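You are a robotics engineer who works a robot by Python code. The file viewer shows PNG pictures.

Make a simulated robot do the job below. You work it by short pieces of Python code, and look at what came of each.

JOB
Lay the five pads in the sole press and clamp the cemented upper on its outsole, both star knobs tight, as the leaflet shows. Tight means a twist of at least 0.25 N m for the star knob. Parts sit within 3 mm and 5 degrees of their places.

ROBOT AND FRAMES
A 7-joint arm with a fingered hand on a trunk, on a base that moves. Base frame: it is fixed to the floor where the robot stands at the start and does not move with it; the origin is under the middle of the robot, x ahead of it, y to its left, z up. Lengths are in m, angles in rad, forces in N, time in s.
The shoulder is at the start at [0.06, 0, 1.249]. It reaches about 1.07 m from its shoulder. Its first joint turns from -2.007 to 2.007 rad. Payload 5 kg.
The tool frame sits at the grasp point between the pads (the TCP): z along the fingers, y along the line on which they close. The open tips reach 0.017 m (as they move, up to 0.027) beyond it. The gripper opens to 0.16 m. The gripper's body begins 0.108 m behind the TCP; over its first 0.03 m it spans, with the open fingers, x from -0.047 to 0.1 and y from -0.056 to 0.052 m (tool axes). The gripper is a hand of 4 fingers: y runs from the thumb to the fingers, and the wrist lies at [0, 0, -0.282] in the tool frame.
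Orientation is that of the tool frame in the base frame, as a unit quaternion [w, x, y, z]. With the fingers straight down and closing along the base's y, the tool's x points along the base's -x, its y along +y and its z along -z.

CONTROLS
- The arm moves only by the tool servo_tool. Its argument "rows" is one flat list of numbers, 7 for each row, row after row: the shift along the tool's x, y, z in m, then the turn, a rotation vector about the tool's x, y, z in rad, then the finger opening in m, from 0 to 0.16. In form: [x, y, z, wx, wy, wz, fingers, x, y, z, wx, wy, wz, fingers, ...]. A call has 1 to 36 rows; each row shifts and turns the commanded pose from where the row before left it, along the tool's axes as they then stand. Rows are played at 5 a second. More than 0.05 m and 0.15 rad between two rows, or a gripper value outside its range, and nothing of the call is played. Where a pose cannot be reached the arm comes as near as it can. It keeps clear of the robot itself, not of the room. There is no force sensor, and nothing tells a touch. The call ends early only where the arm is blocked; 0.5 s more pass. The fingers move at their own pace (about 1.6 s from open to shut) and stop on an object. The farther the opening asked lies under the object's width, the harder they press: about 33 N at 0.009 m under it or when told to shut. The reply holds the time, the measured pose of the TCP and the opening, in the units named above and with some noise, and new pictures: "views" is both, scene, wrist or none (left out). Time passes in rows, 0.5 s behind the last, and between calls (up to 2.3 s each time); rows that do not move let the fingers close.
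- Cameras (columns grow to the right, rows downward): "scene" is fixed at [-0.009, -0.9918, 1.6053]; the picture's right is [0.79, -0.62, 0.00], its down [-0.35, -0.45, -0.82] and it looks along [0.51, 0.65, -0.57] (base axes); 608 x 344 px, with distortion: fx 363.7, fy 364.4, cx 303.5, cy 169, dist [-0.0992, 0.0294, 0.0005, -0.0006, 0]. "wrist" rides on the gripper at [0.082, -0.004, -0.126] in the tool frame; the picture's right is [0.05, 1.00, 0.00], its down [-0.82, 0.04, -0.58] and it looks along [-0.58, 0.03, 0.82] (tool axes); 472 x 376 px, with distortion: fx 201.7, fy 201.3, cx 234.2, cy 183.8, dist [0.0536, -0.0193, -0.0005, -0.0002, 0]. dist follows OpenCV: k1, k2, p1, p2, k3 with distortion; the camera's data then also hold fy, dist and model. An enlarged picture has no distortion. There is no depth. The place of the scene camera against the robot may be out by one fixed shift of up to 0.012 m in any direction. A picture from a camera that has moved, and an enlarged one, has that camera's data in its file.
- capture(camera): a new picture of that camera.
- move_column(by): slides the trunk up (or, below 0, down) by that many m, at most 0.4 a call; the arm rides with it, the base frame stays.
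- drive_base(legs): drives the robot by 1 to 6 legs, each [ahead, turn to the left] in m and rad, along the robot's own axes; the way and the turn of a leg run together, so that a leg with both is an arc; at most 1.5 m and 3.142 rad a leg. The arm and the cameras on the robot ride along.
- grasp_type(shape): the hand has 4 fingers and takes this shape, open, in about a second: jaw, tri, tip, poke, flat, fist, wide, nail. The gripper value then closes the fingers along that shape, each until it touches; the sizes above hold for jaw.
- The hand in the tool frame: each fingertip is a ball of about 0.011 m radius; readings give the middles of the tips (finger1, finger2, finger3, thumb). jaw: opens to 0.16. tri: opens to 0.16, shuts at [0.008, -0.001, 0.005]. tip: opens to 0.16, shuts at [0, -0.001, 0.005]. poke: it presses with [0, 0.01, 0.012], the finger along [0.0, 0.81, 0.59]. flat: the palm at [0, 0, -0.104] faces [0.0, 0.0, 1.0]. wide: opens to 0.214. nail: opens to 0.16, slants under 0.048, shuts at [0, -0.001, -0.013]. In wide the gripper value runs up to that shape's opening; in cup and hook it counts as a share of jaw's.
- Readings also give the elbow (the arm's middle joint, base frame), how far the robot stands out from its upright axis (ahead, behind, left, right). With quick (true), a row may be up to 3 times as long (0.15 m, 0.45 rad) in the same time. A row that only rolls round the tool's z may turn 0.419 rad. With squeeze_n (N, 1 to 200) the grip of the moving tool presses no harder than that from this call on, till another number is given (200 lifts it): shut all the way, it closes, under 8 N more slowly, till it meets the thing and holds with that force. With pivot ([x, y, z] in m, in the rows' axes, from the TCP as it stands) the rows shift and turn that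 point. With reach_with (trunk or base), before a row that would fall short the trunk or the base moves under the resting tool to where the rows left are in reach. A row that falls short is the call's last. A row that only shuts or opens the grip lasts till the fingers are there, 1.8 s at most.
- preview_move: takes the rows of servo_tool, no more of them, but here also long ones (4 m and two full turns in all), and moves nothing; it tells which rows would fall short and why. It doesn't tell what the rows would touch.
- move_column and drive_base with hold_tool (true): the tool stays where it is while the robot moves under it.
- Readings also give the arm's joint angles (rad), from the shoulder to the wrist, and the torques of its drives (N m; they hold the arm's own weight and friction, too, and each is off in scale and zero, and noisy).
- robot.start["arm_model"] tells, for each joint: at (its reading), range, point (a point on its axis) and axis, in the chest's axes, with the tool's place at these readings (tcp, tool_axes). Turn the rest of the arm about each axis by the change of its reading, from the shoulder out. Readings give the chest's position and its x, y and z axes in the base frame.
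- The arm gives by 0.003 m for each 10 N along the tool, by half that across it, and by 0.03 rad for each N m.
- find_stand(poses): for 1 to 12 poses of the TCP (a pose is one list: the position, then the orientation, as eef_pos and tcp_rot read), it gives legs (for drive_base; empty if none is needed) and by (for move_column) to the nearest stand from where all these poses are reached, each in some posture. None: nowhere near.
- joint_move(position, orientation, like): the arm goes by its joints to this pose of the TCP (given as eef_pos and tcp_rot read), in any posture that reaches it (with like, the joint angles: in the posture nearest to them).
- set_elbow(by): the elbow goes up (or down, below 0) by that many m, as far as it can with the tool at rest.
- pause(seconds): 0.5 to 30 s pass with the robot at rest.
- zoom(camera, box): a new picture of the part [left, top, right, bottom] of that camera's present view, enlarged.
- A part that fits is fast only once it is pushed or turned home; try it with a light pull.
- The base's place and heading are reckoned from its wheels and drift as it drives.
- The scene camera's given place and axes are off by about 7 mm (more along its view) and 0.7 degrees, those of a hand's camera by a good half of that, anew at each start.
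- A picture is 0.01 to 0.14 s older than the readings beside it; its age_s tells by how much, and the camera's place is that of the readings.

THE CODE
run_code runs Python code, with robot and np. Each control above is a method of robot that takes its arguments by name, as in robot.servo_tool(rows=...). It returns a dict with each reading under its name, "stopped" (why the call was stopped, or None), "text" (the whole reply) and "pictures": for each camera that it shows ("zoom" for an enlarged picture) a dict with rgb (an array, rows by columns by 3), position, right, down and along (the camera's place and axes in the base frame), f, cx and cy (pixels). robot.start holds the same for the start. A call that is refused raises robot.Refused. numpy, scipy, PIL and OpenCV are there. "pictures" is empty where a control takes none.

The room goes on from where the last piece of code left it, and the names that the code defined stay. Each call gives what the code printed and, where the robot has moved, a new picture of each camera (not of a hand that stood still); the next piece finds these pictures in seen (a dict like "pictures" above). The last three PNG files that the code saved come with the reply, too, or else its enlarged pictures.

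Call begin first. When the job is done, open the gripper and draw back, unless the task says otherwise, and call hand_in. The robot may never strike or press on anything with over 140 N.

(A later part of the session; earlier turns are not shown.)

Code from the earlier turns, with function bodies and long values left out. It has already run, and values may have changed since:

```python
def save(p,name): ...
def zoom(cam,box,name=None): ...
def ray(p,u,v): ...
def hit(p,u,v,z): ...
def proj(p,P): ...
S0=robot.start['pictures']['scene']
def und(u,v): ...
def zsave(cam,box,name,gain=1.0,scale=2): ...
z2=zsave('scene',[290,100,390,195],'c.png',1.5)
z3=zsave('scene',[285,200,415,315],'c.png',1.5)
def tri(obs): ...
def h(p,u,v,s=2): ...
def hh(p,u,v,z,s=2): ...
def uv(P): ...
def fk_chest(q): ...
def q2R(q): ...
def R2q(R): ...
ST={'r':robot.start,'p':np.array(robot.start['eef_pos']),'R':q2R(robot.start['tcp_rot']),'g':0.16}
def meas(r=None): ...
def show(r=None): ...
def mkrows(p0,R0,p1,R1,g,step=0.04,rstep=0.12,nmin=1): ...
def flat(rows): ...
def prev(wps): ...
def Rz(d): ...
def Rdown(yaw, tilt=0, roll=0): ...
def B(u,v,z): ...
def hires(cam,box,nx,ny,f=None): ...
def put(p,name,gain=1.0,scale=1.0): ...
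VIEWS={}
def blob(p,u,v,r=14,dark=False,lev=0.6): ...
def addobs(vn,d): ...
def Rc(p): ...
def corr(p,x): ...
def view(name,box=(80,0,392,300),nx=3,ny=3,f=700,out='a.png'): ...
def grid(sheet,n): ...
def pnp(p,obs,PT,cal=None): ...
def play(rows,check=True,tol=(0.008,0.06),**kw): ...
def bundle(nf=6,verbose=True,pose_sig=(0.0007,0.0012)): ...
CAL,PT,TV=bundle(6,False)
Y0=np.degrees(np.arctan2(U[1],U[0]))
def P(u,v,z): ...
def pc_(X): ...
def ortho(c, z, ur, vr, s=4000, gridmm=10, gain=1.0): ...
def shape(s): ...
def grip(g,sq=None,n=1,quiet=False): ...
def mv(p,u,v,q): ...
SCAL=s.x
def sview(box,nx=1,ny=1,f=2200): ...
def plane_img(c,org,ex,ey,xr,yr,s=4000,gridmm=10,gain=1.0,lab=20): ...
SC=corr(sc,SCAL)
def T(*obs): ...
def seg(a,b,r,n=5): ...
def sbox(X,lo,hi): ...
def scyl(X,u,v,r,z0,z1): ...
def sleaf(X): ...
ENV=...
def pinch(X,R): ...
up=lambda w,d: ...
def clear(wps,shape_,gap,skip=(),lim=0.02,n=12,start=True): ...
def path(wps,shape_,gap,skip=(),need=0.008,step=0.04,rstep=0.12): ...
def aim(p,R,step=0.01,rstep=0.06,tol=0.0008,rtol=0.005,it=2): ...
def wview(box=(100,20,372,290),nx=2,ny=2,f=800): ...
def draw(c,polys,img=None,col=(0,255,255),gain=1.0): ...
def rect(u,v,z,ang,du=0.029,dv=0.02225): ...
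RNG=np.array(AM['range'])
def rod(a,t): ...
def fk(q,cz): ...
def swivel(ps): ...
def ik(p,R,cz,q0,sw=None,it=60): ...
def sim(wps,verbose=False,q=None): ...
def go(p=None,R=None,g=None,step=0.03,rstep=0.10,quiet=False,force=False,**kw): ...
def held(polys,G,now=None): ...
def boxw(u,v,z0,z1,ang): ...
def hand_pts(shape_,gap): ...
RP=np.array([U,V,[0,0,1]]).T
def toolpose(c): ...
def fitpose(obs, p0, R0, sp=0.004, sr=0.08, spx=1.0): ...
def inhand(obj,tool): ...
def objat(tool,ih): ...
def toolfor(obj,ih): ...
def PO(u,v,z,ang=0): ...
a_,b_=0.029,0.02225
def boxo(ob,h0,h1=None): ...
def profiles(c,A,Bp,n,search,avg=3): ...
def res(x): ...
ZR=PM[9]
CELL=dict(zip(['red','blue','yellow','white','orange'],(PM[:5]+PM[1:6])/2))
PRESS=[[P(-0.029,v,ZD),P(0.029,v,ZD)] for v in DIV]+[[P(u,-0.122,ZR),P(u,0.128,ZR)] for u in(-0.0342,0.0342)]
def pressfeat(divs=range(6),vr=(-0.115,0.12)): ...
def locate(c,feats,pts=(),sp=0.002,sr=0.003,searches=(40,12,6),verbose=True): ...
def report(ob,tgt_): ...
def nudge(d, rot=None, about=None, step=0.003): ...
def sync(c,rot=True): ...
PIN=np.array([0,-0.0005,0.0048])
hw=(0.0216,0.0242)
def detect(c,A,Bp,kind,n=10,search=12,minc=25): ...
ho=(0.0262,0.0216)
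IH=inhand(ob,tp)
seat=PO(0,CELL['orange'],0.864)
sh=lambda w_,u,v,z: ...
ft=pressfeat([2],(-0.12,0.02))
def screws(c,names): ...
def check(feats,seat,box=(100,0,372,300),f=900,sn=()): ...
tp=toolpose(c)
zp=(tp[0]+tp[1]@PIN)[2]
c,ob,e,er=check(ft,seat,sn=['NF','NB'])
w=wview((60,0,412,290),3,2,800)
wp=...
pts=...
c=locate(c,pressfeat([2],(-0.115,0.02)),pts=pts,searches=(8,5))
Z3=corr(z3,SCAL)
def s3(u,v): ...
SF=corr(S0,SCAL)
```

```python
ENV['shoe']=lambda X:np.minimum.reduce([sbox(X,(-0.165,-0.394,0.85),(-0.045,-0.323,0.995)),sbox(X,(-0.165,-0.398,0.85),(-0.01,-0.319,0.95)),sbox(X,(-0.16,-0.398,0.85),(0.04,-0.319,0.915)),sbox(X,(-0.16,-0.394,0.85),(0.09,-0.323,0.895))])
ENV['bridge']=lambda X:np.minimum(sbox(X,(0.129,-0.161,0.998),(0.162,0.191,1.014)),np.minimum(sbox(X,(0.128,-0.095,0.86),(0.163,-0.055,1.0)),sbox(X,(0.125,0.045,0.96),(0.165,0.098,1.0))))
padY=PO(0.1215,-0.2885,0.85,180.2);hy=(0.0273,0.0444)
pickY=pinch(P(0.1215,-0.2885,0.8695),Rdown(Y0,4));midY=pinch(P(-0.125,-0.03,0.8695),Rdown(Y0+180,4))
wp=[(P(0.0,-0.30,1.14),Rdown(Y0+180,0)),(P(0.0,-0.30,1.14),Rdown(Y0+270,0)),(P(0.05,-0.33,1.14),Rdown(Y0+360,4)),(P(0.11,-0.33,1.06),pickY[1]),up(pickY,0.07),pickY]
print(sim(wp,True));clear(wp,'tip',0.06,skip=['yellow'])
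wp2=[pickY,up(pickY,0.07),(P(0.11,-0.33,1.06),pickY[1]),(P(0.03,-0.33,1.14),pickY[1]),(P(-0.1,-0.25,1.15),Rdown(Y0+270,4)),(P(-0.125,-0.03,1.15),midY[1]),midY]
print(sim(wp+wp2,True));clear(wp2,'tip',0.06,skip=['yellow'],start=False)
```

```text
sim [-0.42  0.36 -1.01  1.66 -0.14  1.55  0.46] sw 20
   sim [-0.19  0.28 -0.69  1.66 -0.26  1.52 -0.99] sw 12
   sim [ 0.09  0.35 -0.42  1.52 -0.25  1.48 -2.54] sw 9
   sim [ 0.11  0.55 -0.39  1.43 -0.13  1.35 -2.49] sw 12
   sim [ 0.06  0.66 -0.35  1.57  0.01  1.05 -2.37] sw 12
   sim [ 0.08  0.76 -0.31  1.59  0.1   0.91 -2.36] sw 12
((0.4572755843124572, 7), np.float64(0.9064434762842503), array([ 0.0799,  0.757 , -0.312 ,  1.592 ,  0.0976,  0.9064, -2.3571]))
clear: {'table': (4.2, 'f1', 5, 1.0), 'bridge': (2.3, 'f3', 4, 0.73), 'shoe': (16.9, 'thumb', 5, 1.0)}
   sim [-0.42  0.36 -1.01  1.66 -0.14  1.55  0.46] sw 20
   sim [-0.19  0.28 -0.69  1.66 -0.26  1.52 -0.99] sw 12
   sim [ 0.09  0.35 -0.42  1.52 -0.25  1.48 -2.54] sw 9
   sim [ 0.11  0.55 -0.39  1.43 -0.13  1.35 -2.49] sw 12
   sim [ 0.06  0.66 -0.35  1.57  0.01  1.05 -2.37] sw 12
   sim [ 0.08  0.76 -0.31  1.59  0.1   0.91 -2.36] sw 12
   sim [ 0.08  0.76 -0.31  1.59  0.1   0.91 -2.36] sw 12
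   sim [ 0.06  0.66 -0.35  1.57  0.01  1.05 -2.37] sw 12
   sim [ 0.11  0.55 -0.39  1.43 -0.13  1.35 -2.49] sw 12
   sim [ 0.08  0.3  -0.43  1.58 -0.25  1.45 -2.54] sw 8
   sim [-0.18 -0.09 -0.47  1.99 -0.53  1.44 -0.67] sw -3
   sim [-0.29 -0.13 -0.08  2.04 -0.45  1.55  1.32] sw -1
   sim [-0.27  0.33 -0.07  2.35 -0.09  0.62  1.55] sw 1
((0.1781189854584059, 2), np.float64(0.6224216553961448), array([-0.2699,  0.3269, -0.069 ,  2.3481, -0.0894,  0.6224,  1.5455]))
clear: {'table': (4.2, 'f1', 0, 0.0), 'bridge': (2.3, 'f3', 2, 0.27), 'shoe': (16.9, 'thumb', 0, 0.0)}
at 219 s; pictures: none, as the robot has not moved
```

```python
pickY=pinch(P(0.1215,-0.2885,0.8695),Rdown(Y0,2))
wp=[(P(0.0,-0.30,1.14),Rdown(Y0+180,0)),(P(0.0,-0.30,1.14),Rdown(Y0+270,0)),(P(0.05,-0.33,1.14),Rdown(Y0+360,2)),(P(0.115,-0.33,1.06),pickY[1]),sh(pickY,0,-0.03,0.085),up(pickY,0.05)]
path(wp,'tip',0.06,step=0.025,rstep=0.1)
grip(0.060)
w=wview((60,0,412,290),3,2,800);put(draw(w,PRESS+boxo(padY,*hy)),'a.png',1.1,0.8)
```

```text
clear: {'yellow': (18.8, 'f2', 5, 1.0)}
t 234.1 pos [ 0.6519 -0.4711  0.9251] err mm [ 0.7 -1.7  0.8] rot err deg [-0.25 -0.16 -0.15] gap 0.0711 stopped None
   q [0.077, 0.7, -0.316, 1.536, -0.021, 1.065, -2.34] tq [0.31, -27.48, -2.65, -10.2, 0.14, 0.22, -0.12] elbow [0.3741, -0.2549, 1.4034] chest z 1.1339
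gap 0.0597 tips [[0.0303, 0.1209, -0.0103], [-0.0001, 0.0397, 0.0055], [-0.0291, 0.1254, -0.0154], [-0.0002, -0.0415, 0.0037]]
at 235 s; pictures: scene, wrist, a.png
```

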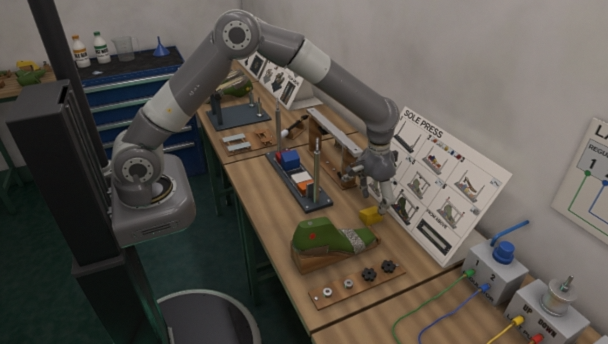

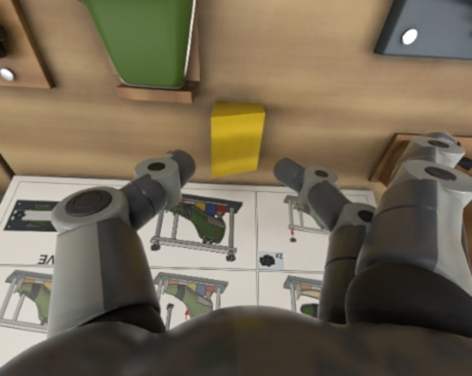

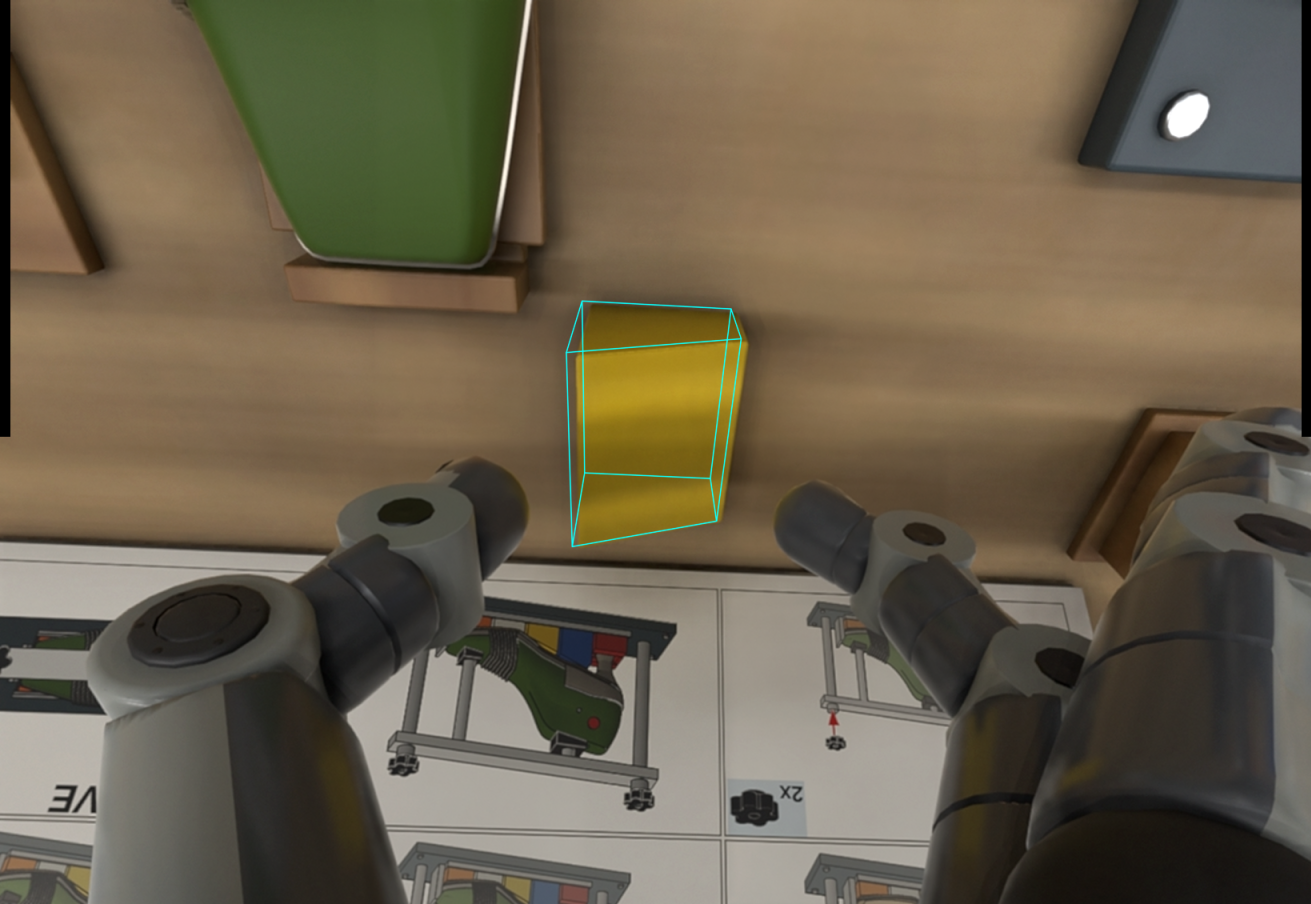

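```python
k=1/0.8
c=locate(w,[],pts=[(PT['NB'],np.array([1186,114])*k)],searches=(5,))
padY=fitpose([(c,(a_,b_,0),np.array((590,304))*k),(c,(a_,-b_,0),np.array((737,313))*k),(c,(a_,b_,hy[1]),np.array((576,357))*k),(c,(a_,-b_,hy[0]),np.array((748,343))*k),(c,(-a_,b_,hy[1]),np.array((575,547))*k),(c,(-a_,-b_,hy[0]),np.array((720,522))*k)],*padY,sp=0.0015,sr=0.015,spx=1.5)
sync(c)
x=pc_(padY[0]);ang=np.degrees(np.arctan2((RP.T@padY[1])[1,0],(RP.T@padY[1])[0,0]));print(x,ang)
pickY=pinch(P(x[0],x[1],0.8698),Rdown(Y0+ang-180,2))
go(*up(pickY,0.035),step=0.005,quiet=True);go(*pickY,step=0.005)
grip(0.047); grip(0.032,sq=12,n=2)
IH=inhand(padY,(ST['p'],ST['R']))
go(*up(pickY,0.06),step=0.008,quiet=True)
w=wview((120,60,352,260),2,2,1000);put(draw(w,boxo(objat(toolpose(w),IH),*hy)),'a.png',1.2,0.8)
print(ST['r']['fingertips'])
```

```text
locate n 0 inl 1 med px 0.00 shift mm [-0.94 -1.34 -0.92] mrad [-0.8  0.4  0.3]
  fit shift(press) mm [ 0.   0.3 -1.8] rot deg [ 0.01  0.41 -0.73] res px [-0.9 -1.1  0.2 -0.1 -1.  -1.2 -0.2  1.   2.4  0.4 -0.3  1.5]
  sync mm [ 0.9 -1.7 -1.5] deg [-0.2  -0.08 -0.18]
[ 0.1215 -0.2882  0.8482] 179.47177090190453
t 238.2 pos [ 0.6514 -0.4666  0.8764] err mm [0.1 2.4 1.8] rot err deg [0.14 0.25 0.38] gap 0.06 stopped None
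   q [0.08, 0.771, -0.305, 1.55, 0.038, 0.979, -2.335] tq [0.15, -27.29, -2.13, -9.89, 0.15, 0.07, 0.02] elbow [0.3922, -0.2625, 1.387] chest z 1.1343
   predicted [ 0.08  0.77 -0.31  1.55  0.05  0.97 -2.34]
gap 0.0473 tips [[0.0302, 0.1221, -0.0132], [-0.0001, 0.0335, 0.0059], [-0.0298, 0.1218, -0.0126], [-0.0002, -0.0361, 0.0038]]
gap 0.0406 tips [[0.0296, 0.1076, -0.0016], [-0.0002, 0.0296, 0.0054], [-0.03, 0.107, -0.0002], [-0.0002, -0.0321, 0.0041]]
[[0.0299, 0.0991, 0.0032], [-0.0002, 0.0296, 0.0054], [-0.0299, 0.0952, 0.0043], [-0.0002, -0.0321, 0.0041]]
at 243 s; pictures: scene, wrist, a.png
```

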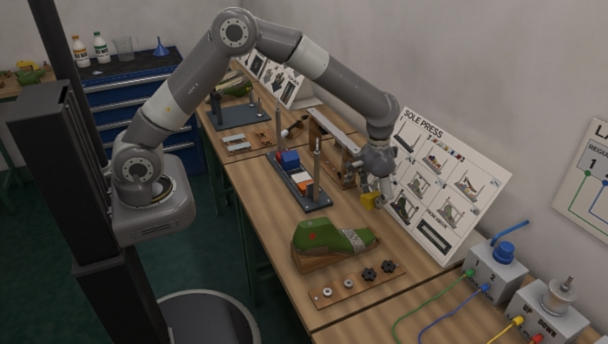

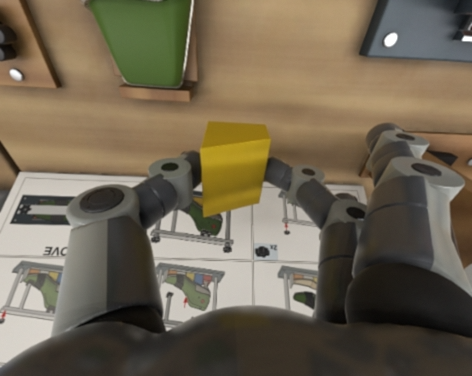

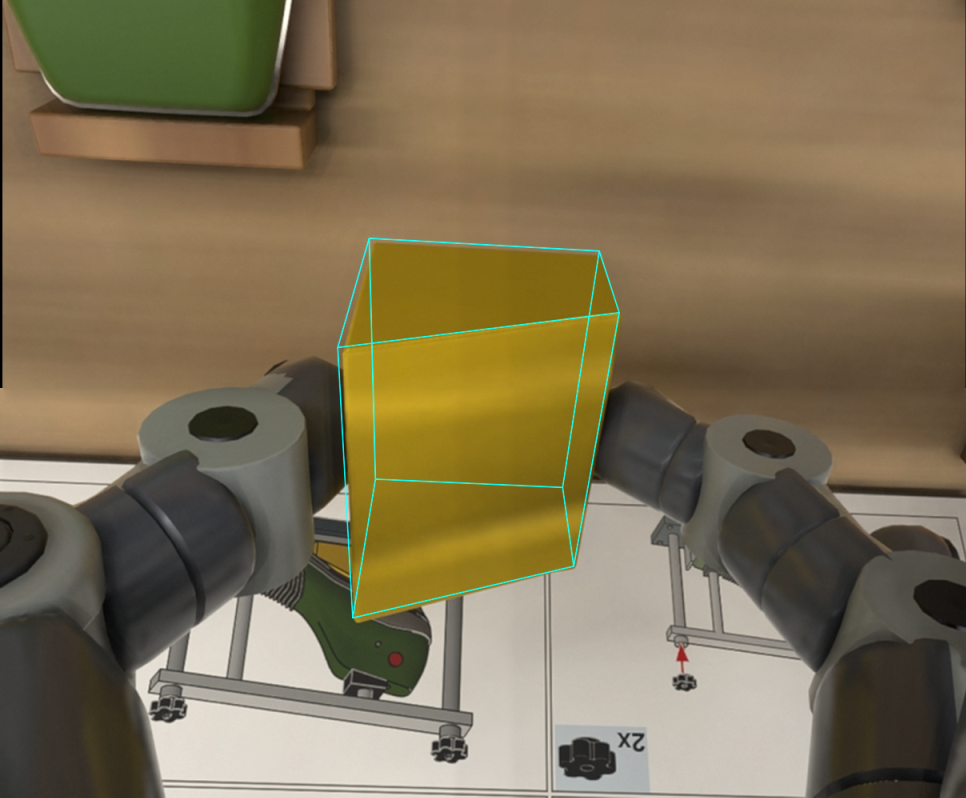

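```python
tp=toolpose(w)
ob=fitpose([(w,(a_,b_,0),np.array((371,242))*k),(w,(a_,-b_,0),np.array((599,254))*k),(w,(a_,b_,hy[1]),np.array((342,349))*k),(w,(a_,-b_,hy[0]),np.array((620,315))*k),(w,(-a_,b_,hy[1]),np.array((355,624))*k),(w,(-a_,-b_,hy[0]),np.array((576,569))*k)],*objat(tp,IH),sp=0.002,spx=2)
IH=inhand(ob,tp)
ENV.pop('yellow')
wp=[sh(pickY,0,-0.035,0.09),(P(0.11,-0.33,1.06),pickY[1]),(P(0.03,-0.33,1.14),pickY[1]),(P(0.0,-0.30,1.15),Rdown(Y0+270,2))]
path(wp,'tip',0.045,step=0.02,rstep=0.09)
r=robot.set_elbow(by=-0.09); ST['r']=r; show(); print(swivel(fk(r['joint angles'],r['chest position'][2])[3]))
mid=PO(-0.125,-0.02,0.85,0);tgt=toolfor(mid,IH)
wp=[(P(-0.08,-0.2,1.15),Rdown(Y0+225,2)),(P(-0.125,-0.02,1.12),tgt[1]),up(tgt,0.02)]
print(sim(wp,True));clear(wp,'tip',0.045)
```

```text
fit shift(press) mm [0.8 0.2 0.5] rot deg [-0.59 -0.82  0.01] res px [-1.4  0.8  0.3  0.6 -0.4  0.4  1.5 -0.8  0.2 -1.8 -0.3  0.7]
clear: {}
t 250.8 pos [ 0.53   -0.4531  1.1509] err mm [-0.2  1.   0.9] rot err deg [ 0.2  -0.08  0.41] gap 0.0406 stopped None
   q [-0.159, 0.248, -0.627, 1.648, -0.323, 1.522, -0.944] tq [0.87, -17.48, -1.92, -12.47, -0.14, 0.05, -0.07] elbow [0.2385, -0.1896, 1.5035] chest z 1.1351
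t 253.2 pos [ 0.5303 -0.4544  1.1513] err mm [ 0.1 -0.3  1.3] rot err deg [ 0.36 -0.1   0.41] gap 0.0406 stopped None
   q [-0.66, 0.759, -1.607, 1.646, 0.166, 1.833, -1.583] tq [0.36, -17.6, -9.86, -9.64, -0.06, 0.08, 0.1] elbow [0.3728, -0.0858, 1.4141] chest z 1.1346
52.987989233230124
   sim [-1.    1.   -1.99  1.94  0.15  2.08 -1.04] sw 71
   sim [-1.35  1.36 -2.18  2.11 -0.02  2.56 -0.41] sw 96
   sim [-1.38  1.9  -1.84  2.37  0.48  2.65 -0.49] sw 113
((0.19952199108133195, 4), np.float64(1.8492927833536486), array([-1.3779,  1.898 , -1.8388,  2.3661,  0.4806,  2.6543, -0.4923]))
clear: {}
at 253 s; pictures: scene, wrist
```

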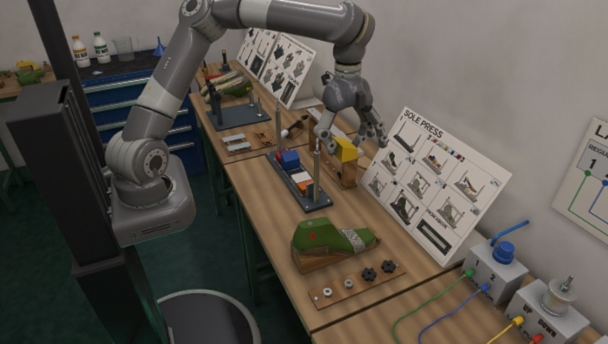

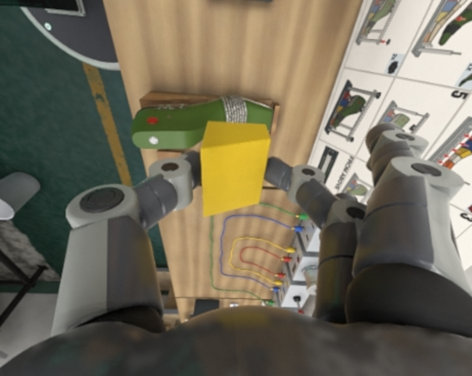

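```python
def cursw(): r=ST['r']; return swivel(fk(r['joint angles'],r['chest position'][2])[3])
def swing(sw):
    r=ST['r'];cz=r['chest position'][2];q0=np.array(r['joint angles']);s0=cursw()
    if abs(sw-s0)<4: return
    assert s0*sw>0 and abs(s0)>6,(s0,sw)
    q=q0
    for s_ in np.linspace(s0,sw,6): q,e=ik(ST['p'],ST['R'],cz,q,s_)
    m=np.minimum(q-RNG[:,0],RNG[:,1]-q).min();assert m>0.08,(q,m)
    dz=fk(q,cz)[3][3][2]-fk(q0,cz)[3][3][2]
    ST['r']=robot.set_elbow(by=float(dz));print('  swivel',round(s0),'->',round(cursw()),ST['r']['joint angles'])
swing(25)
print(sim(wp,True))
go(*wp[0],step=0.02,rstep=0.09)
swing(25)
print(sim(wp[1:],True))
go(*wp[1],step=0.02,rstep=0.09)
swing(30)
print(sim(wp[2:],True))
```

```text
swivel 53 -> 29 [-0.579, 0.449, -1.248, 1.646, -0.068, 1.604, -1.211]
   sim [-1.24  0.53 -1.83  1.94 -0.01  1.65 -0.45] sw 37
   sim [-1.56  1.03 -2.04  2.11  0.17  2.03  0.17] sw 71
   sim [-1.46  1.4  -1.63  2.37  0.81  1.81  0.09] sw 82
((0.19941759048285235, 4), np.float64(1.578670823569194), array([-1.4596,  1.4015, -1.6313,  2.3662,  0.8122,  1.8141,  0.0907]))
t 257.0 pos [ 0.4742 -0.3383  1.1514] err mm [-0.2  0.5  1.4] rot err deg [ 0.15 -0.17  0.14] gap 0.0406 stopped None
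   q [-1.25, 0.527, -1.84, 1.943, -0.014, 1.655, -0.456] tq [-0.23, -8.36, -7.27, -11.21, -0.12, 0.07, -0.02] elbow [0.2431, -0.0196, 1.474] chest z 1.1346
   predicted [-1.24  0.53 -1.83  1.94 -0.01  1.65 -0.45]
  swivel 37 -> 28 [-1.325, 0.396, -1.819, 1.943, -0.106, 1.588, -0.305]
   sim [-1.62  0.92 -2.02  2.11  0.17  1.91  0.31] sw 63
   sim [-1.46  1.24 -1.57  2.37  0.83  1.6   0.22] sw 72
((0.19935746461729442, 4), np.float64(1.5987681685234252), array([-1.4644,  1.238 , -1.5682,  2.3663,  0.8296,  1.604 ,  0.2191]))
t 260.3 pos [ 0.4705 -0.1535  1.1229] err mm [-0.  -0.2  2.9] rot err deg [ 0.12 -0.4   0.22] gap 0.0406 stopped None
   q [-1.627, 0.927, -2.025, 2.114, 0.164, 1.918, 0.305] tq [0.36, -12.69, -9.37, -8.98, -0.22, 0.09, -0.12] elbow [0.2005, 0.1323, 1.3784] chest z 1.1322
   predicted [-1.62  0.92 -2.02  2.11  0.17  1.91  0.31]
Traceback (most recent call last):
  File "code64", line 17, in <module>
    swing(30)
    ~~~~~^^^^
  File "code64", line 8, in swing
    m=np.minimum(q-RNG[:,0],RNG[:,1]-q).min();assert m>0.08,(q,m)
                                                     ^^^^^^
AssertionError: (array([-1.9604,  0.4577, -2.0001,  2.1101, -0.0298,  1.532 ,  0.8973]), np.float64(-0.005675494613475829))
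at 260 s; pictures: scene, wrist
```

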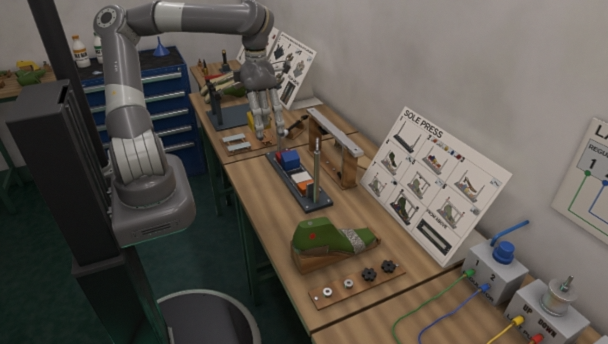

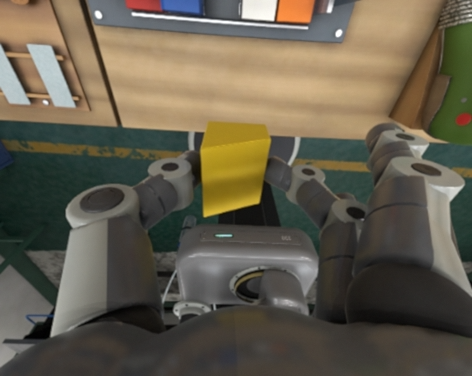

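```python
go(*up(tgt,0.08),step=0.02);swing(45);go(*up(tgt,0.01),step=0.01)
s=sview((240,160,300,215));put(draw(s,boxo(objat((ST['p'],ST['R']),IH),*hy),gain=1.3),'a.png',scale=1.5)
print(np.round(pc_(objat(meas(),IH)[0])*1000,1))
zb=(objat(meas(),IH)[0][2]+objat((ST['p'],ST['R']),IH)[0][2])/2
nudge((0,0,-(zb-0.85)*1000),step=0.002)
grip(0.047,n=2);grip(0.06)
nudge((0,0,65),step=0.008)
pickY=pinch(P(-0.125,-0.019,0.8735),Rdown(Y0+90,-4));placeY=pinch(P(0,CELL['yellow']+0.001,0.8875),Rdown(Y0+90,-4))
wp=[up(pickY,0.06),pickY,up(pickY,0.06),up(placeY,0.06),placeY]
print(sim(wp,True));clear(wp,'tip',0.07)
```

```text
t 262.6 pos [ 0.4714 -0.1515  0.9575] err mm [0.1 2.  1.6] rot err deg [ 0.39 -0.08  0.22] gap 0.0406 stopped None
   q [-1.511, 1.141, -1.714, 2.334, 0.635, 1.667, 0.246] tq [-0.24, -15.07, -11.53, -5.33, -0.03, -0.1, 0.03] elbow [0.2529, 0.1658, 1.3016] chest z 1.1322
   predicted [-1.51  1.15 -1.72  2.33  0.63  1.67  0.25]
  swivel 70 -> 45 [-1.546, 0.747, -1.569, 2.334, 0.543, 1.244, 0.623]
t 266.1 pos [ 0.4712 -0.1497  0.8876] err mm [-0.1  3.8  1.7] rot err deg [ 0.39 -0.08  0.22] gap 0.0406 stopped None
   q [-1.407, 0.824, -1.353, 2.37, 0.777, 1.11, 0.553] tq [-0.46, -14.54, -8.88, -5.15, -0.02, -0.07, 0.04] elbow [0.2585, 0.0944, 1.3906] chest z 1.1342
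   predicted [-1.4   0.83 -1.34  2.37  0.78  1.1   0.55]
[-126.   -16.1  861.7]
gap 0.0472 tips [[0.0301, 0.1167, -0.0076], [-0.0004, 0.0341, 0.0059], [-0.0303, 0.1166, -0.0071], [-0.0003, -0.0363, 0.004]]
gap 0.0603 tips [[0.0299, 0.1236, -0.0156], [0.0003, 0.041, 0.0064], [-0.0307, 0.1245, -0.0132], [0.0002, -0.042, 0.0045]]
   sim [-1.55  1.25 -1.7   2.36  0.71  1.65  1.84] sw 75
   sim [-1.52  1.34 -1.56  2.38  0.9   1.61  1.81] sw 78
   sim [-1.55  1.25 -1.7   2.36  0.71  1.65  1.84] sw 75
   sim [-1.3   1.26 -1.61  1.97  0.68  1.73  1.94] sw 76
   sim [-1.28  1.35 -1.53  1.99  0.83  1.68  1.94] sw 78
((0.1830212577290662, 4), np.float64(1.2251654969773553), array([-1.2844,  1.3527, -1.528 ,  1.9949,  0.8272,  1.6759,  1.9403]))
clear: {'table': (11.3, 'f2', 1, 1.0), 'plate': (11.3, 'f2', 4, 1.0), 'rails': (5.6, 'f2', 4, 1.0), 'blue': (19.0, 'thumb', 4, 0.36)}
at 272 s; pictures: scene, wrist, a.png
```

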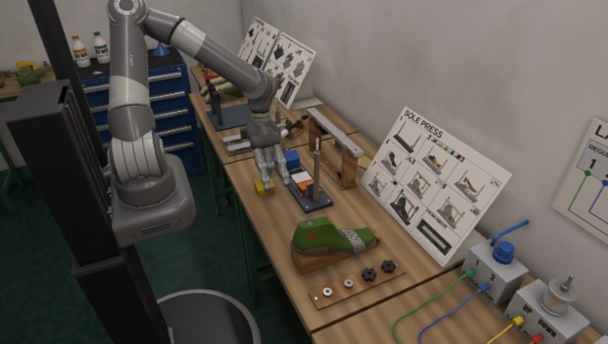

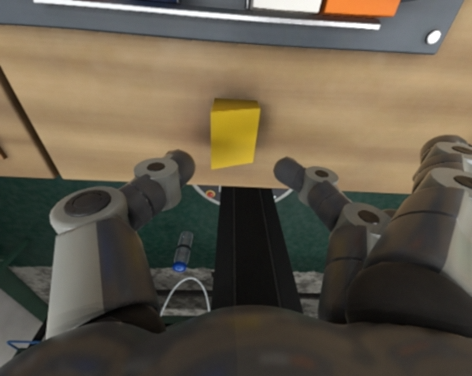

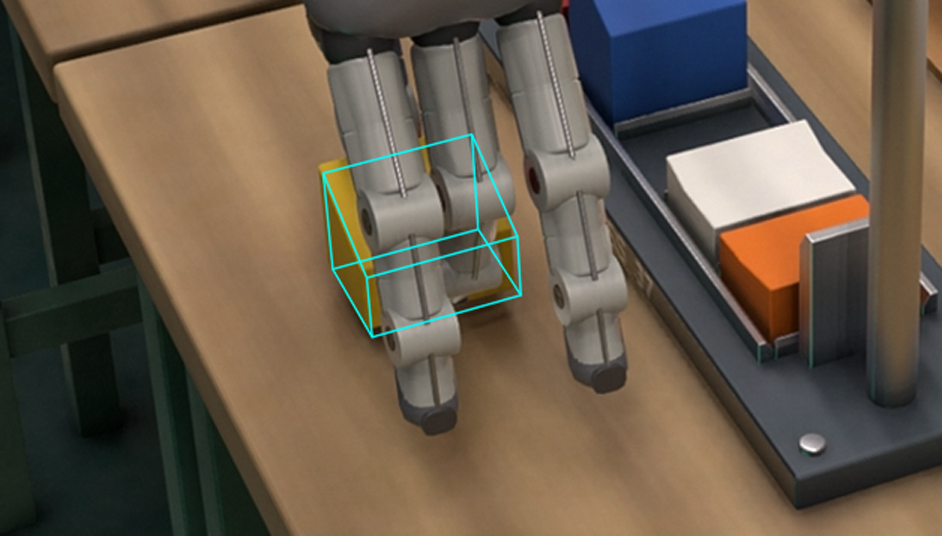

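```python
go(*up(pickY,0.06),g=0.072,step=0.01,rstep=0.09);swing(58)
go(*up(pickY,0.04),step=0.008)
w=wview((20,0,372,290),2,2,700)
mid=PO(-0.125,-0.0175,0.85,0)
put(draw(w,PRESS+boxo(mid,*hy)),'a.png',1.1)
```

```text
t 275.5 pos [ 0.4702 -0.1502  0.9415] err mm [-0.1  1.7  3.2] rot err deg [ 0.32 -0.08  0.09] gap 0.0708 stopped None
   q [-1.548, 1.241, -1.703, 2.353, 0.7, 1.658, 1.836] tq [1.15, -15.88, -11.32, -4.76, -0.22, -0.07, -0.08] elbow [0.2457, 0.1832, 1.2656] chest z 1.1342
   predicted [-1.55  1.25 -1.7   2.36  0.71  1.65  1.84]
  swivel 75 -> 60 [-1.571, 1.004, -1.621, 2.353, 0.67, 1.389, 2.046]
t 277.6 pos [ 0.4717 -0.1489  0.9206] err mm [1.4 3.  2.3] rot err deg [ 0.41 -0.    0.08] gap 0.0708 stopped None
   q [-1.552, 1.031, -1.569, 2.365, 0.737, 1.363, 2.032] tq [0.09, -15.15, -10.57, -4.6, -0.24, -0.03, 0.0] elbow [0.2349, 0.1514, 1.3315] chest z 1.1317
   predicted [-1.55  1.03 -1.57  2.37  0.74  1.35  2.03]
at 278 s; pictures: scene, wrist, a.png
```

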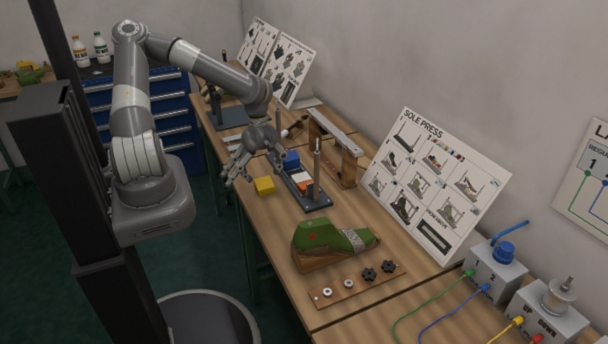

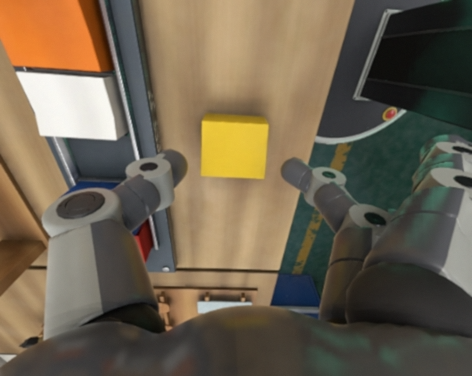

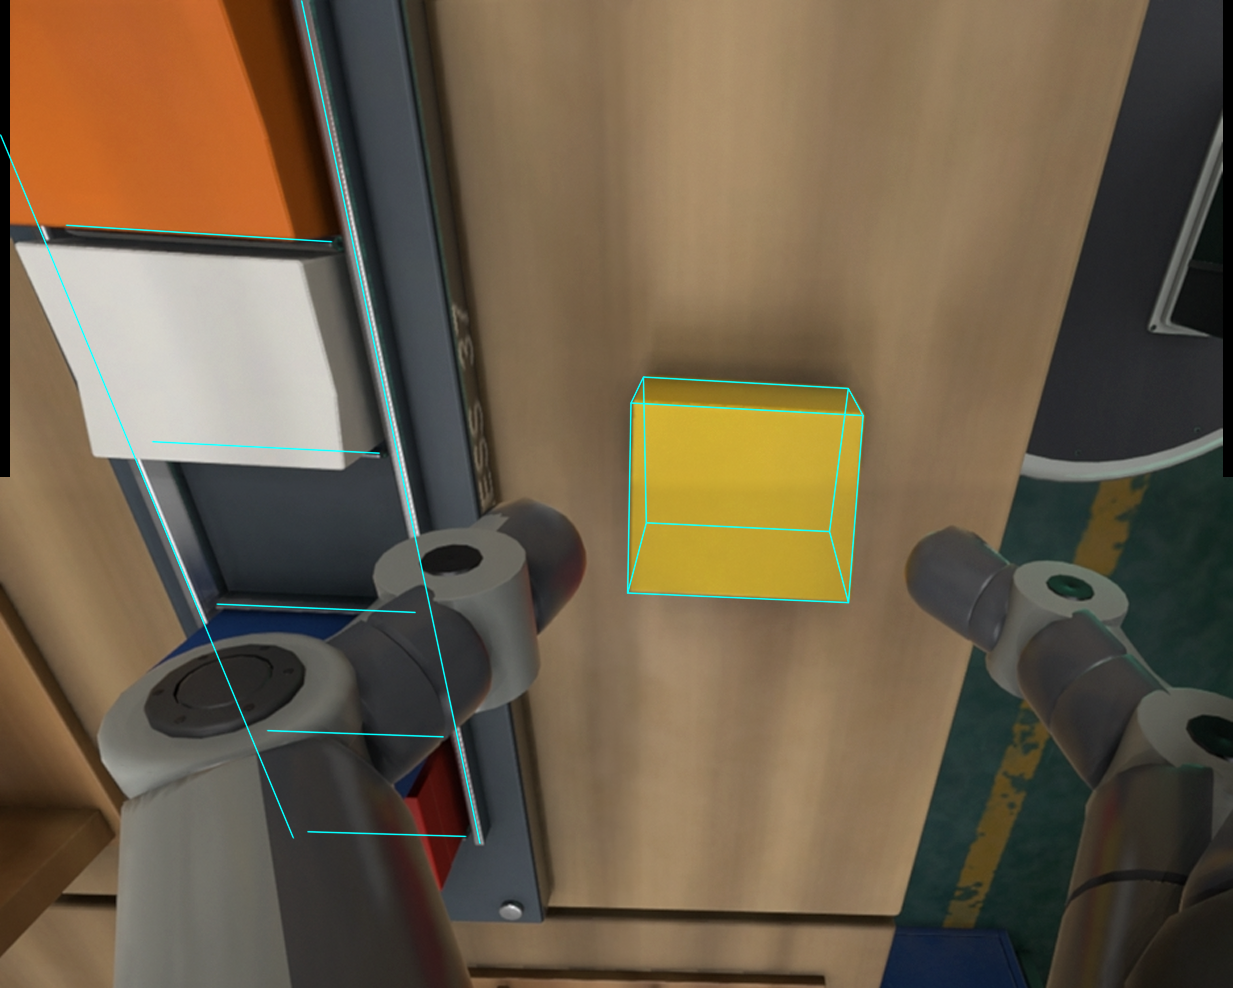

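```python
c=locate(w,[(P(-0.0342,-0.10,ZR),P(-0.0342,0.0,ZR),'ridge',16)],pts=[(PT['FF'],(511,910))],searches=(12,6))
padY=fitpose([(c,(a_,-b_,0),(643,376)),(c,(-a_,-b_,0),(849,388)),(c,(a_,-b_,hy[0]),(631,402)),(c,(-a_,-b_,hy[0]),(864,414)),(c,(a_,b_,hy[1]),(628,594)),(c,(-a_,b_,hy[1]),(849,603))],*mid,sp=0.0015,sr=0.01,spx=1.5)
sync(c)
x=pc_(padY[0]);pickY=pinch(P(x[0],x[1]+0.0015,x[2]+0.0245),Rdown(Y0+90,-4))
go(*pickY,step=0.005)
grip(0.060); grip(0.045,sq=12,n=2)
IH=inhand(padY,(ST['p'],ST['R']))
go(*up(pickY,0.06),step=0.008,quiet=True)
w=wview((120,60,352,260),2,2,1000);put(draw(w,boxo(objat(toolpose(w),IH),*hy)),'a.png',1.1)
```

```text
locate n 16 inl 16 med px 0.06 shift mm [ 0.29 -0.28 -0.33] mrad [-0.7 -0.1  0.6]
  fit shift(press) mm [ 0.1 -0.7  0.5] rot deg [ 0.01 -0.08  0.05] res px [ 0.2  0.4 -0.1 -0.3 -0.1  0.3 -0.   0.8 -0.4 -0.8  0.5 -0.3]
  sync mm [0.  3.1 1.7] deg [0.4  0.17 0.03]
t 279.7 pos [ 0.4711 -0.1503  0.8789] err mm [ 0.2 -0.6 -0.8] rot err deg [-0.04 -0.37 -0.06] gap 0.0708 stopped None
   q [-1.506, 1.082, -1.461, 2.384, 0.881, 1.295, 2.002] tq [-0.23, -15.57, -11.15, -3.34, -0.14, -0.2, -0.02] elbow [0.252, 0.1595, 1.312] chest z 1.1315
   predicted [-1.51  1.09 -1.47  2.38  0.87  1.31  2.  ]
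gap 0.0595 tips [[0.0303, 0.1235, -0.0142], [0.0005, 0.0401, 0.0058], [-0.0293, 0.12, -0.0108], [0.0002, -0.0416, 0.0034]]
gap 0.0531 tips [[0.03, 0.1057, 0.0004], [-0.0001, 0.0354, 0.0065], [-0.0297, 0.11, -0.0021], [-0.0002, -0.039, 0.0036]]
at 284 s; pictures: scene, wrist, a.png
```

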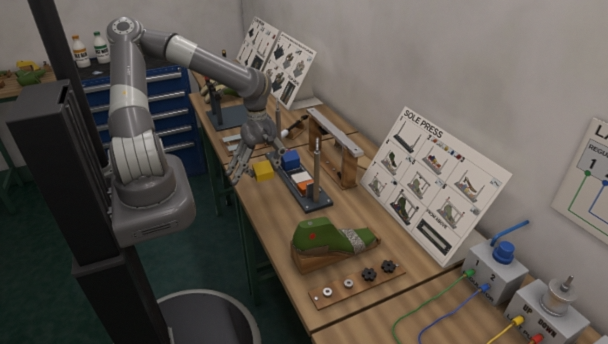

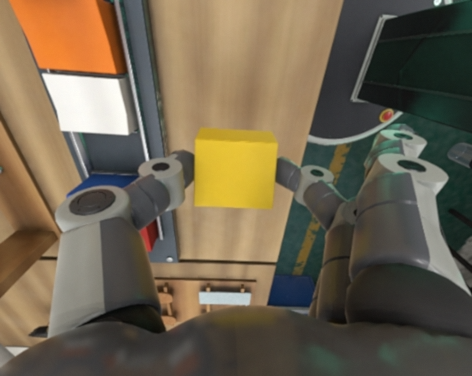

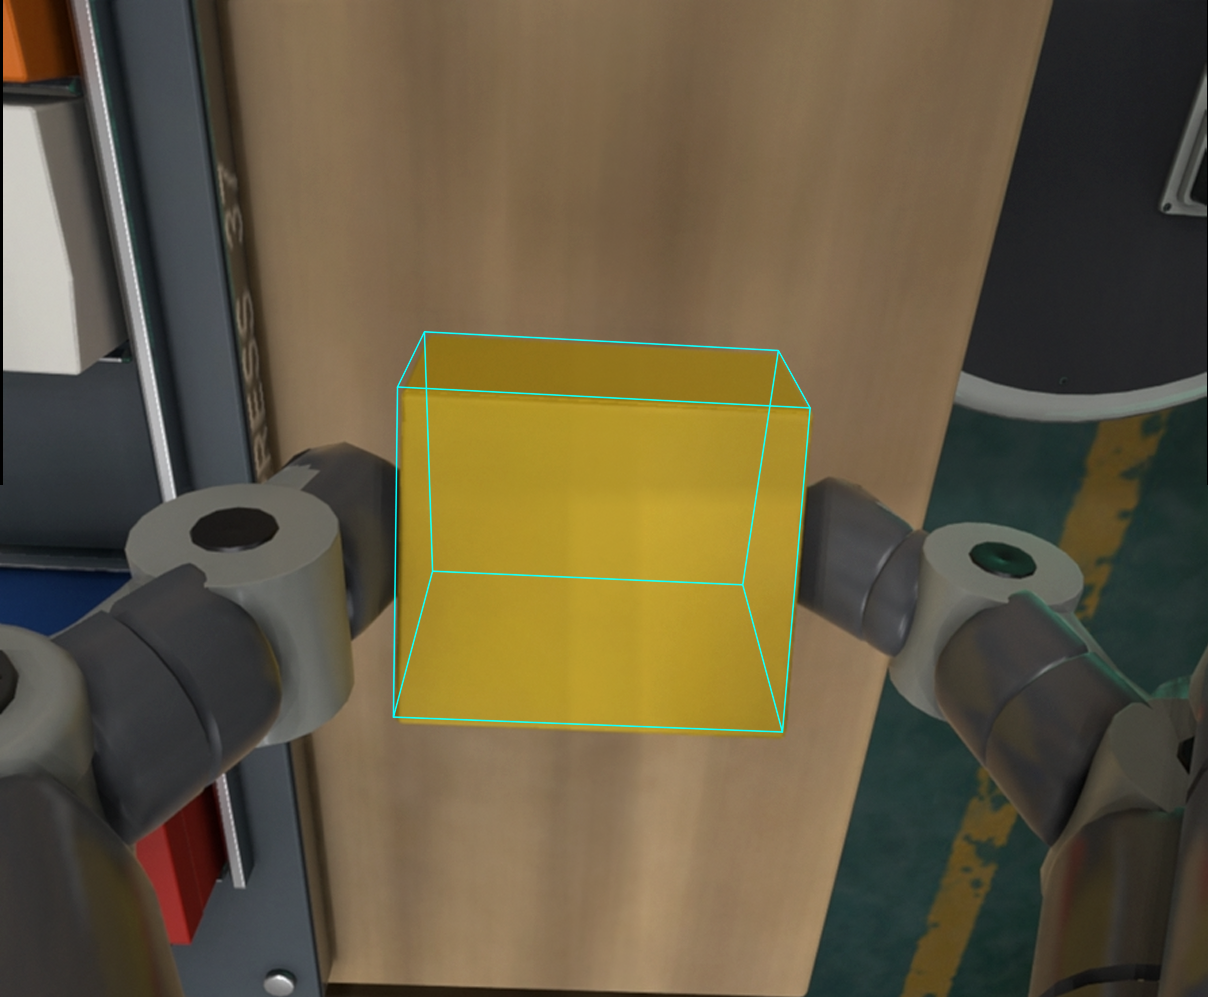

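```python
tp=toolpose(w)
ob=fitpose([(w,(a_,-b_,0),(427,334)),(w,(-a_,-b_,0),(777,351)),(w,(a_,-b_,hy[0]),(401,390)),(w,(-a_,-b_,hy[0]),(811,410)),(w,(a_,b_,hy[1]),(398,722)),(w,(-a_,b_,hy[1]),(783,736))],*objat(tp,IH),sp=0.002,spx=2)
IH=inhand(ob,tp)
seat=PO(0,CELL['yellow'],0.864);tgt=toolfor(seat,IH)
path([sh(tgt,-0.07,-0.008,0.05),sh(tgt,0,-0.008,0.05),sh(tgt,0,-0.002,0.034)],'tip',0.055,step=0.01,rstep=0.05)
ft=[(P(u,-0.11,ZR),P(u,-0.03,ZR),'ridge',20) for u in(-0.0342,0.0342)]
c,ob,e,er=check(ft,seat,sn=['FF','FB']);put(draw(c,PRESS+boxo(ob,*hy)+boxo(PO(0,CELL['white'],0.864),*hw)[1:2]),'a.png',1.1,0.8)
s=sview((255,140,335,200));put(draw(s,boxo(ob,*hy),gain=1.4),'b.png',scale=2)
```

```text
fit shift(press) mm [-0.2  0.4 -0.1] rot deg [-0.32 -0.44 -0.05] res px [-1.8  0.3  1.7  1.4 -0.9  1.2  0.9  1.2 -1.2 -1.7  1.4 -2.4]
clear: {'blue': (17.4, 'thumb', 2, 1.0)}
t 288.5 pos [ 0.596  -0.1603  0.9278] err mm [-1.3 -0.6  0.4] rot err deg [-0.07 -0.36 -0.08] gap 0.0531 stopped None
   q [-1.271, 1.084, -1.44, 1.981, 0.675, 1.471, 2.112] tq [-0.85, -19.73, -12.65, -4.82, -0.2, -0.12, 0.03] elbow [0.3233, 0.119, 1.309] chest z 1.1315
  locate n 32 inl 32 med px 0.16 shift mm [ 0.3  -0.19 -1.49] mrad [-1.   0.7 -0.8]
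  screw res [array([-0.5,  0.5]), array([ 0.3, -0.6])]
  object - target: mm [-0.5  -2.64 33.58] deg [-0.03 -0.26 -0.06]
at 288 s; pictures: scene, wrist, a.png, b.png
```

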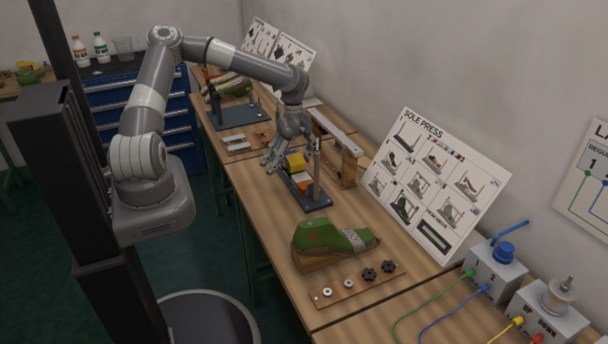

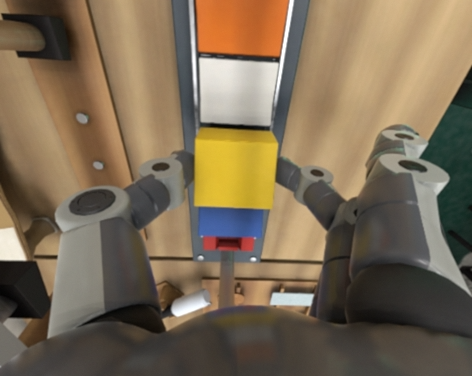

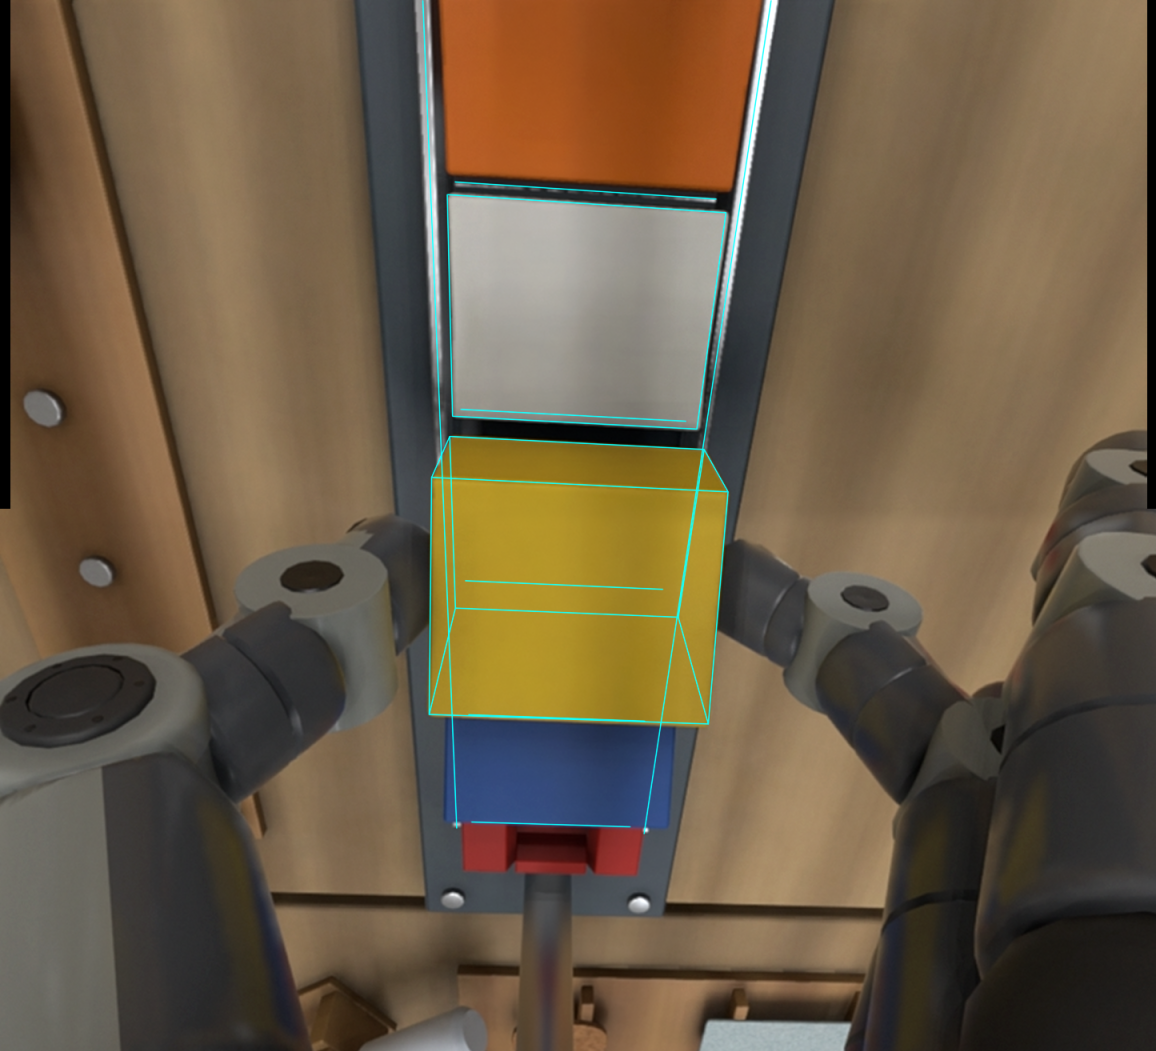

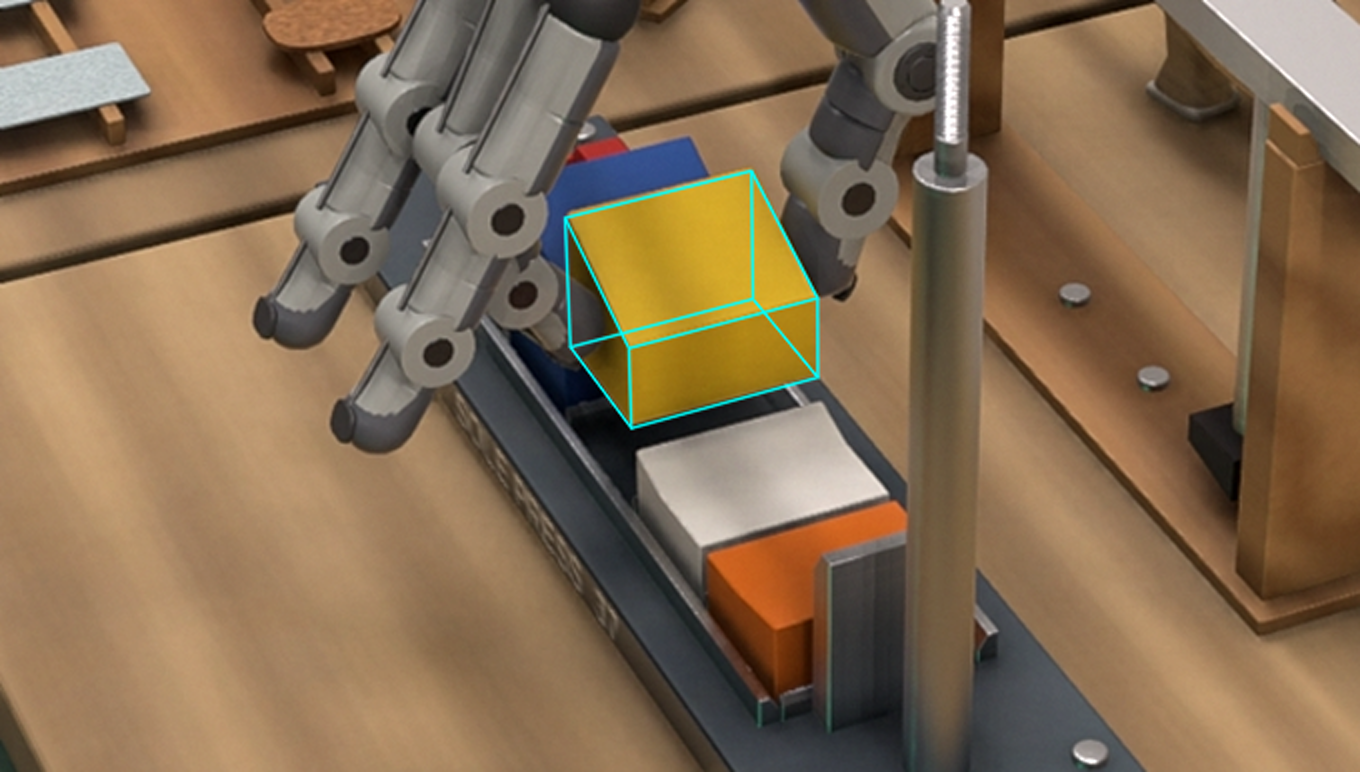

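```python
nudge((0.5,2.6,-4));nudge((0,0,-16));c,ob,e,er=check(ft,seat,sn=['FF','FB'])
assert abs(e[0])<0.0018 and abs(e[1])<0.0018
nudge((-e[0]*800,-e[1]*800,-(e[2]*1000-6)));c,ob,e,er=check(ft,seat,sn=['FF','FB'])
assert abs(e[0])<0.0012 and abs(e[1])<0.0012
nudge((-e[0]*500,-e[1]*500,-(e[2]*1000-0.8)),step=0.002);c,ob,e,er=check(ft,seat,sn=['FF','FB']);show()
grip(0.060,n=2);grip(0.072)
nudge((0,0,60),step=0.008)
ENV['yellow']=lambda X:sbox(X,(-0.029,-0.02,0.85),(0.029,0.025,0.909))
path([(P(-0.03,0.0,1.06),Rdown(Y0+90,-10)),(P(-0.03,0.02,1.13),Rdown(Y0+90,-28))],'tip',0.072,step=0.02,rstep=0.07)
ftall=[(P(u,-0.115,ZR),P(u,0.02,ZR),'ridge',24) for u in(-0.0342,0.0342)]
w=wview((120,40,350,300),2,3,1200);c=locate(w,ftall,pts=screws(w,['NF','NB','FF','FB']));sync(c);TV['pads']=c
def padmodel():
    L=[]
    for n,hs_ in dict(red=(0.03,0.03),blue=(0.046,0.068),yellow=hy,white=hw,orange=ho).items(): L+=boxo(PO(0,CELL[n],0.864),*hs_)[1:2]
    return L
put(draw(c,padmodel()),'a.png',1.1,0.8)
s=sview((255,135,335,215));put(draw(s,padmodel(),gain=1.4),'b.png',scale=2)
```

```text
locate n 31 inl 31 med px 0.25 shift mm [ 0.32 -0.68 -0.82] mrad [-2.   1.2 -0.4]
  screw res [array([-0.6,  0.6]), array([ 0.3, -0.8])]
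  object - target: mm [ 0.68 -0.03 13.54] deg [-0.04 -0.09 -0.05]
  locate n 29 inl 29 med px 0.19 shift mm [ 0.25 -0.48  0.11] mrad [-1.   1.7  1.1]
  screw res [array([-0.3,  0.8]), array([ 0.3, -0.9])]
  object - target: mm [-0.93  0.46  5.33] deg [-0.15 -0.22 -0.03]
  locate n 28 inl 28 med px 0.21 shift mm [ 0.41 -0.16 -1.7 ] mrad [-1.1  1.6 -1.1]
  screw res [array([-0.5,  0.7]), array([ 0.3, -0.9])]
  object - target: mm [-0.04  0.34  0.4 ] deg [-0.09 -0.13 -0.04]
t 292.4 pos [ 0.5983 -0.1566  0.8945] err mm [ 0.1  0.8 -0.8] rot err deg [-0.05 -0.2  -0.01] gap 0.0531 stopped None
   q [-1.257, 1.133, -1.388, 1.99, 0.757, 1.429, 2.108] tq [0.52, -20.77, -13.77, -4.92, -0.31, 0.02, 0.01] elbow [0.3278, 0.1221, 1.2909] chest z 1.1315
gap 0.0592 tips [[0.0294, 0.1143, -0.0057], [-0.0003, 0.0402, 0.0061], [-0.0306, 0.114, -0.0059], [-0.0011, -0.042, 0.0029]]
gap 0.0709 tips [[0.0299, 0.1227, -0.0142], [0.0001, 0.0463, 0.0051], [-0.0299, 0.121, -0.0127], [0.0005, -0.0478, 0.0037]]
clear: {}
t 300.0 pos [ 0.57   -0.1355  1.1306] err mm [-2.  -0.1  0.6] rot err deg [-0.51 -0.23  0.28] gap 0.071 stopped None
   q [-1.538, 1.061, -1.754, 1.738, -0.007, 1.813, 2.292] tq [0.45, -19.33, -13.3, -6.26, -1.0, -0.64, -0.11] elbow [0.2401, 0.1529, 1.3276] chest z 1.1352
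  locate n 40 inl 40 med px 0.24 shift mm [ 0.73 -0.78 -0.49] mrad [-0.7  0.  -0.6]
  sync mm [-1.9 -0.2  0.5] deg [-0.41 -0.35  0.23]
at 300 s; pictures: scene, wrist, a.png, b.png
```

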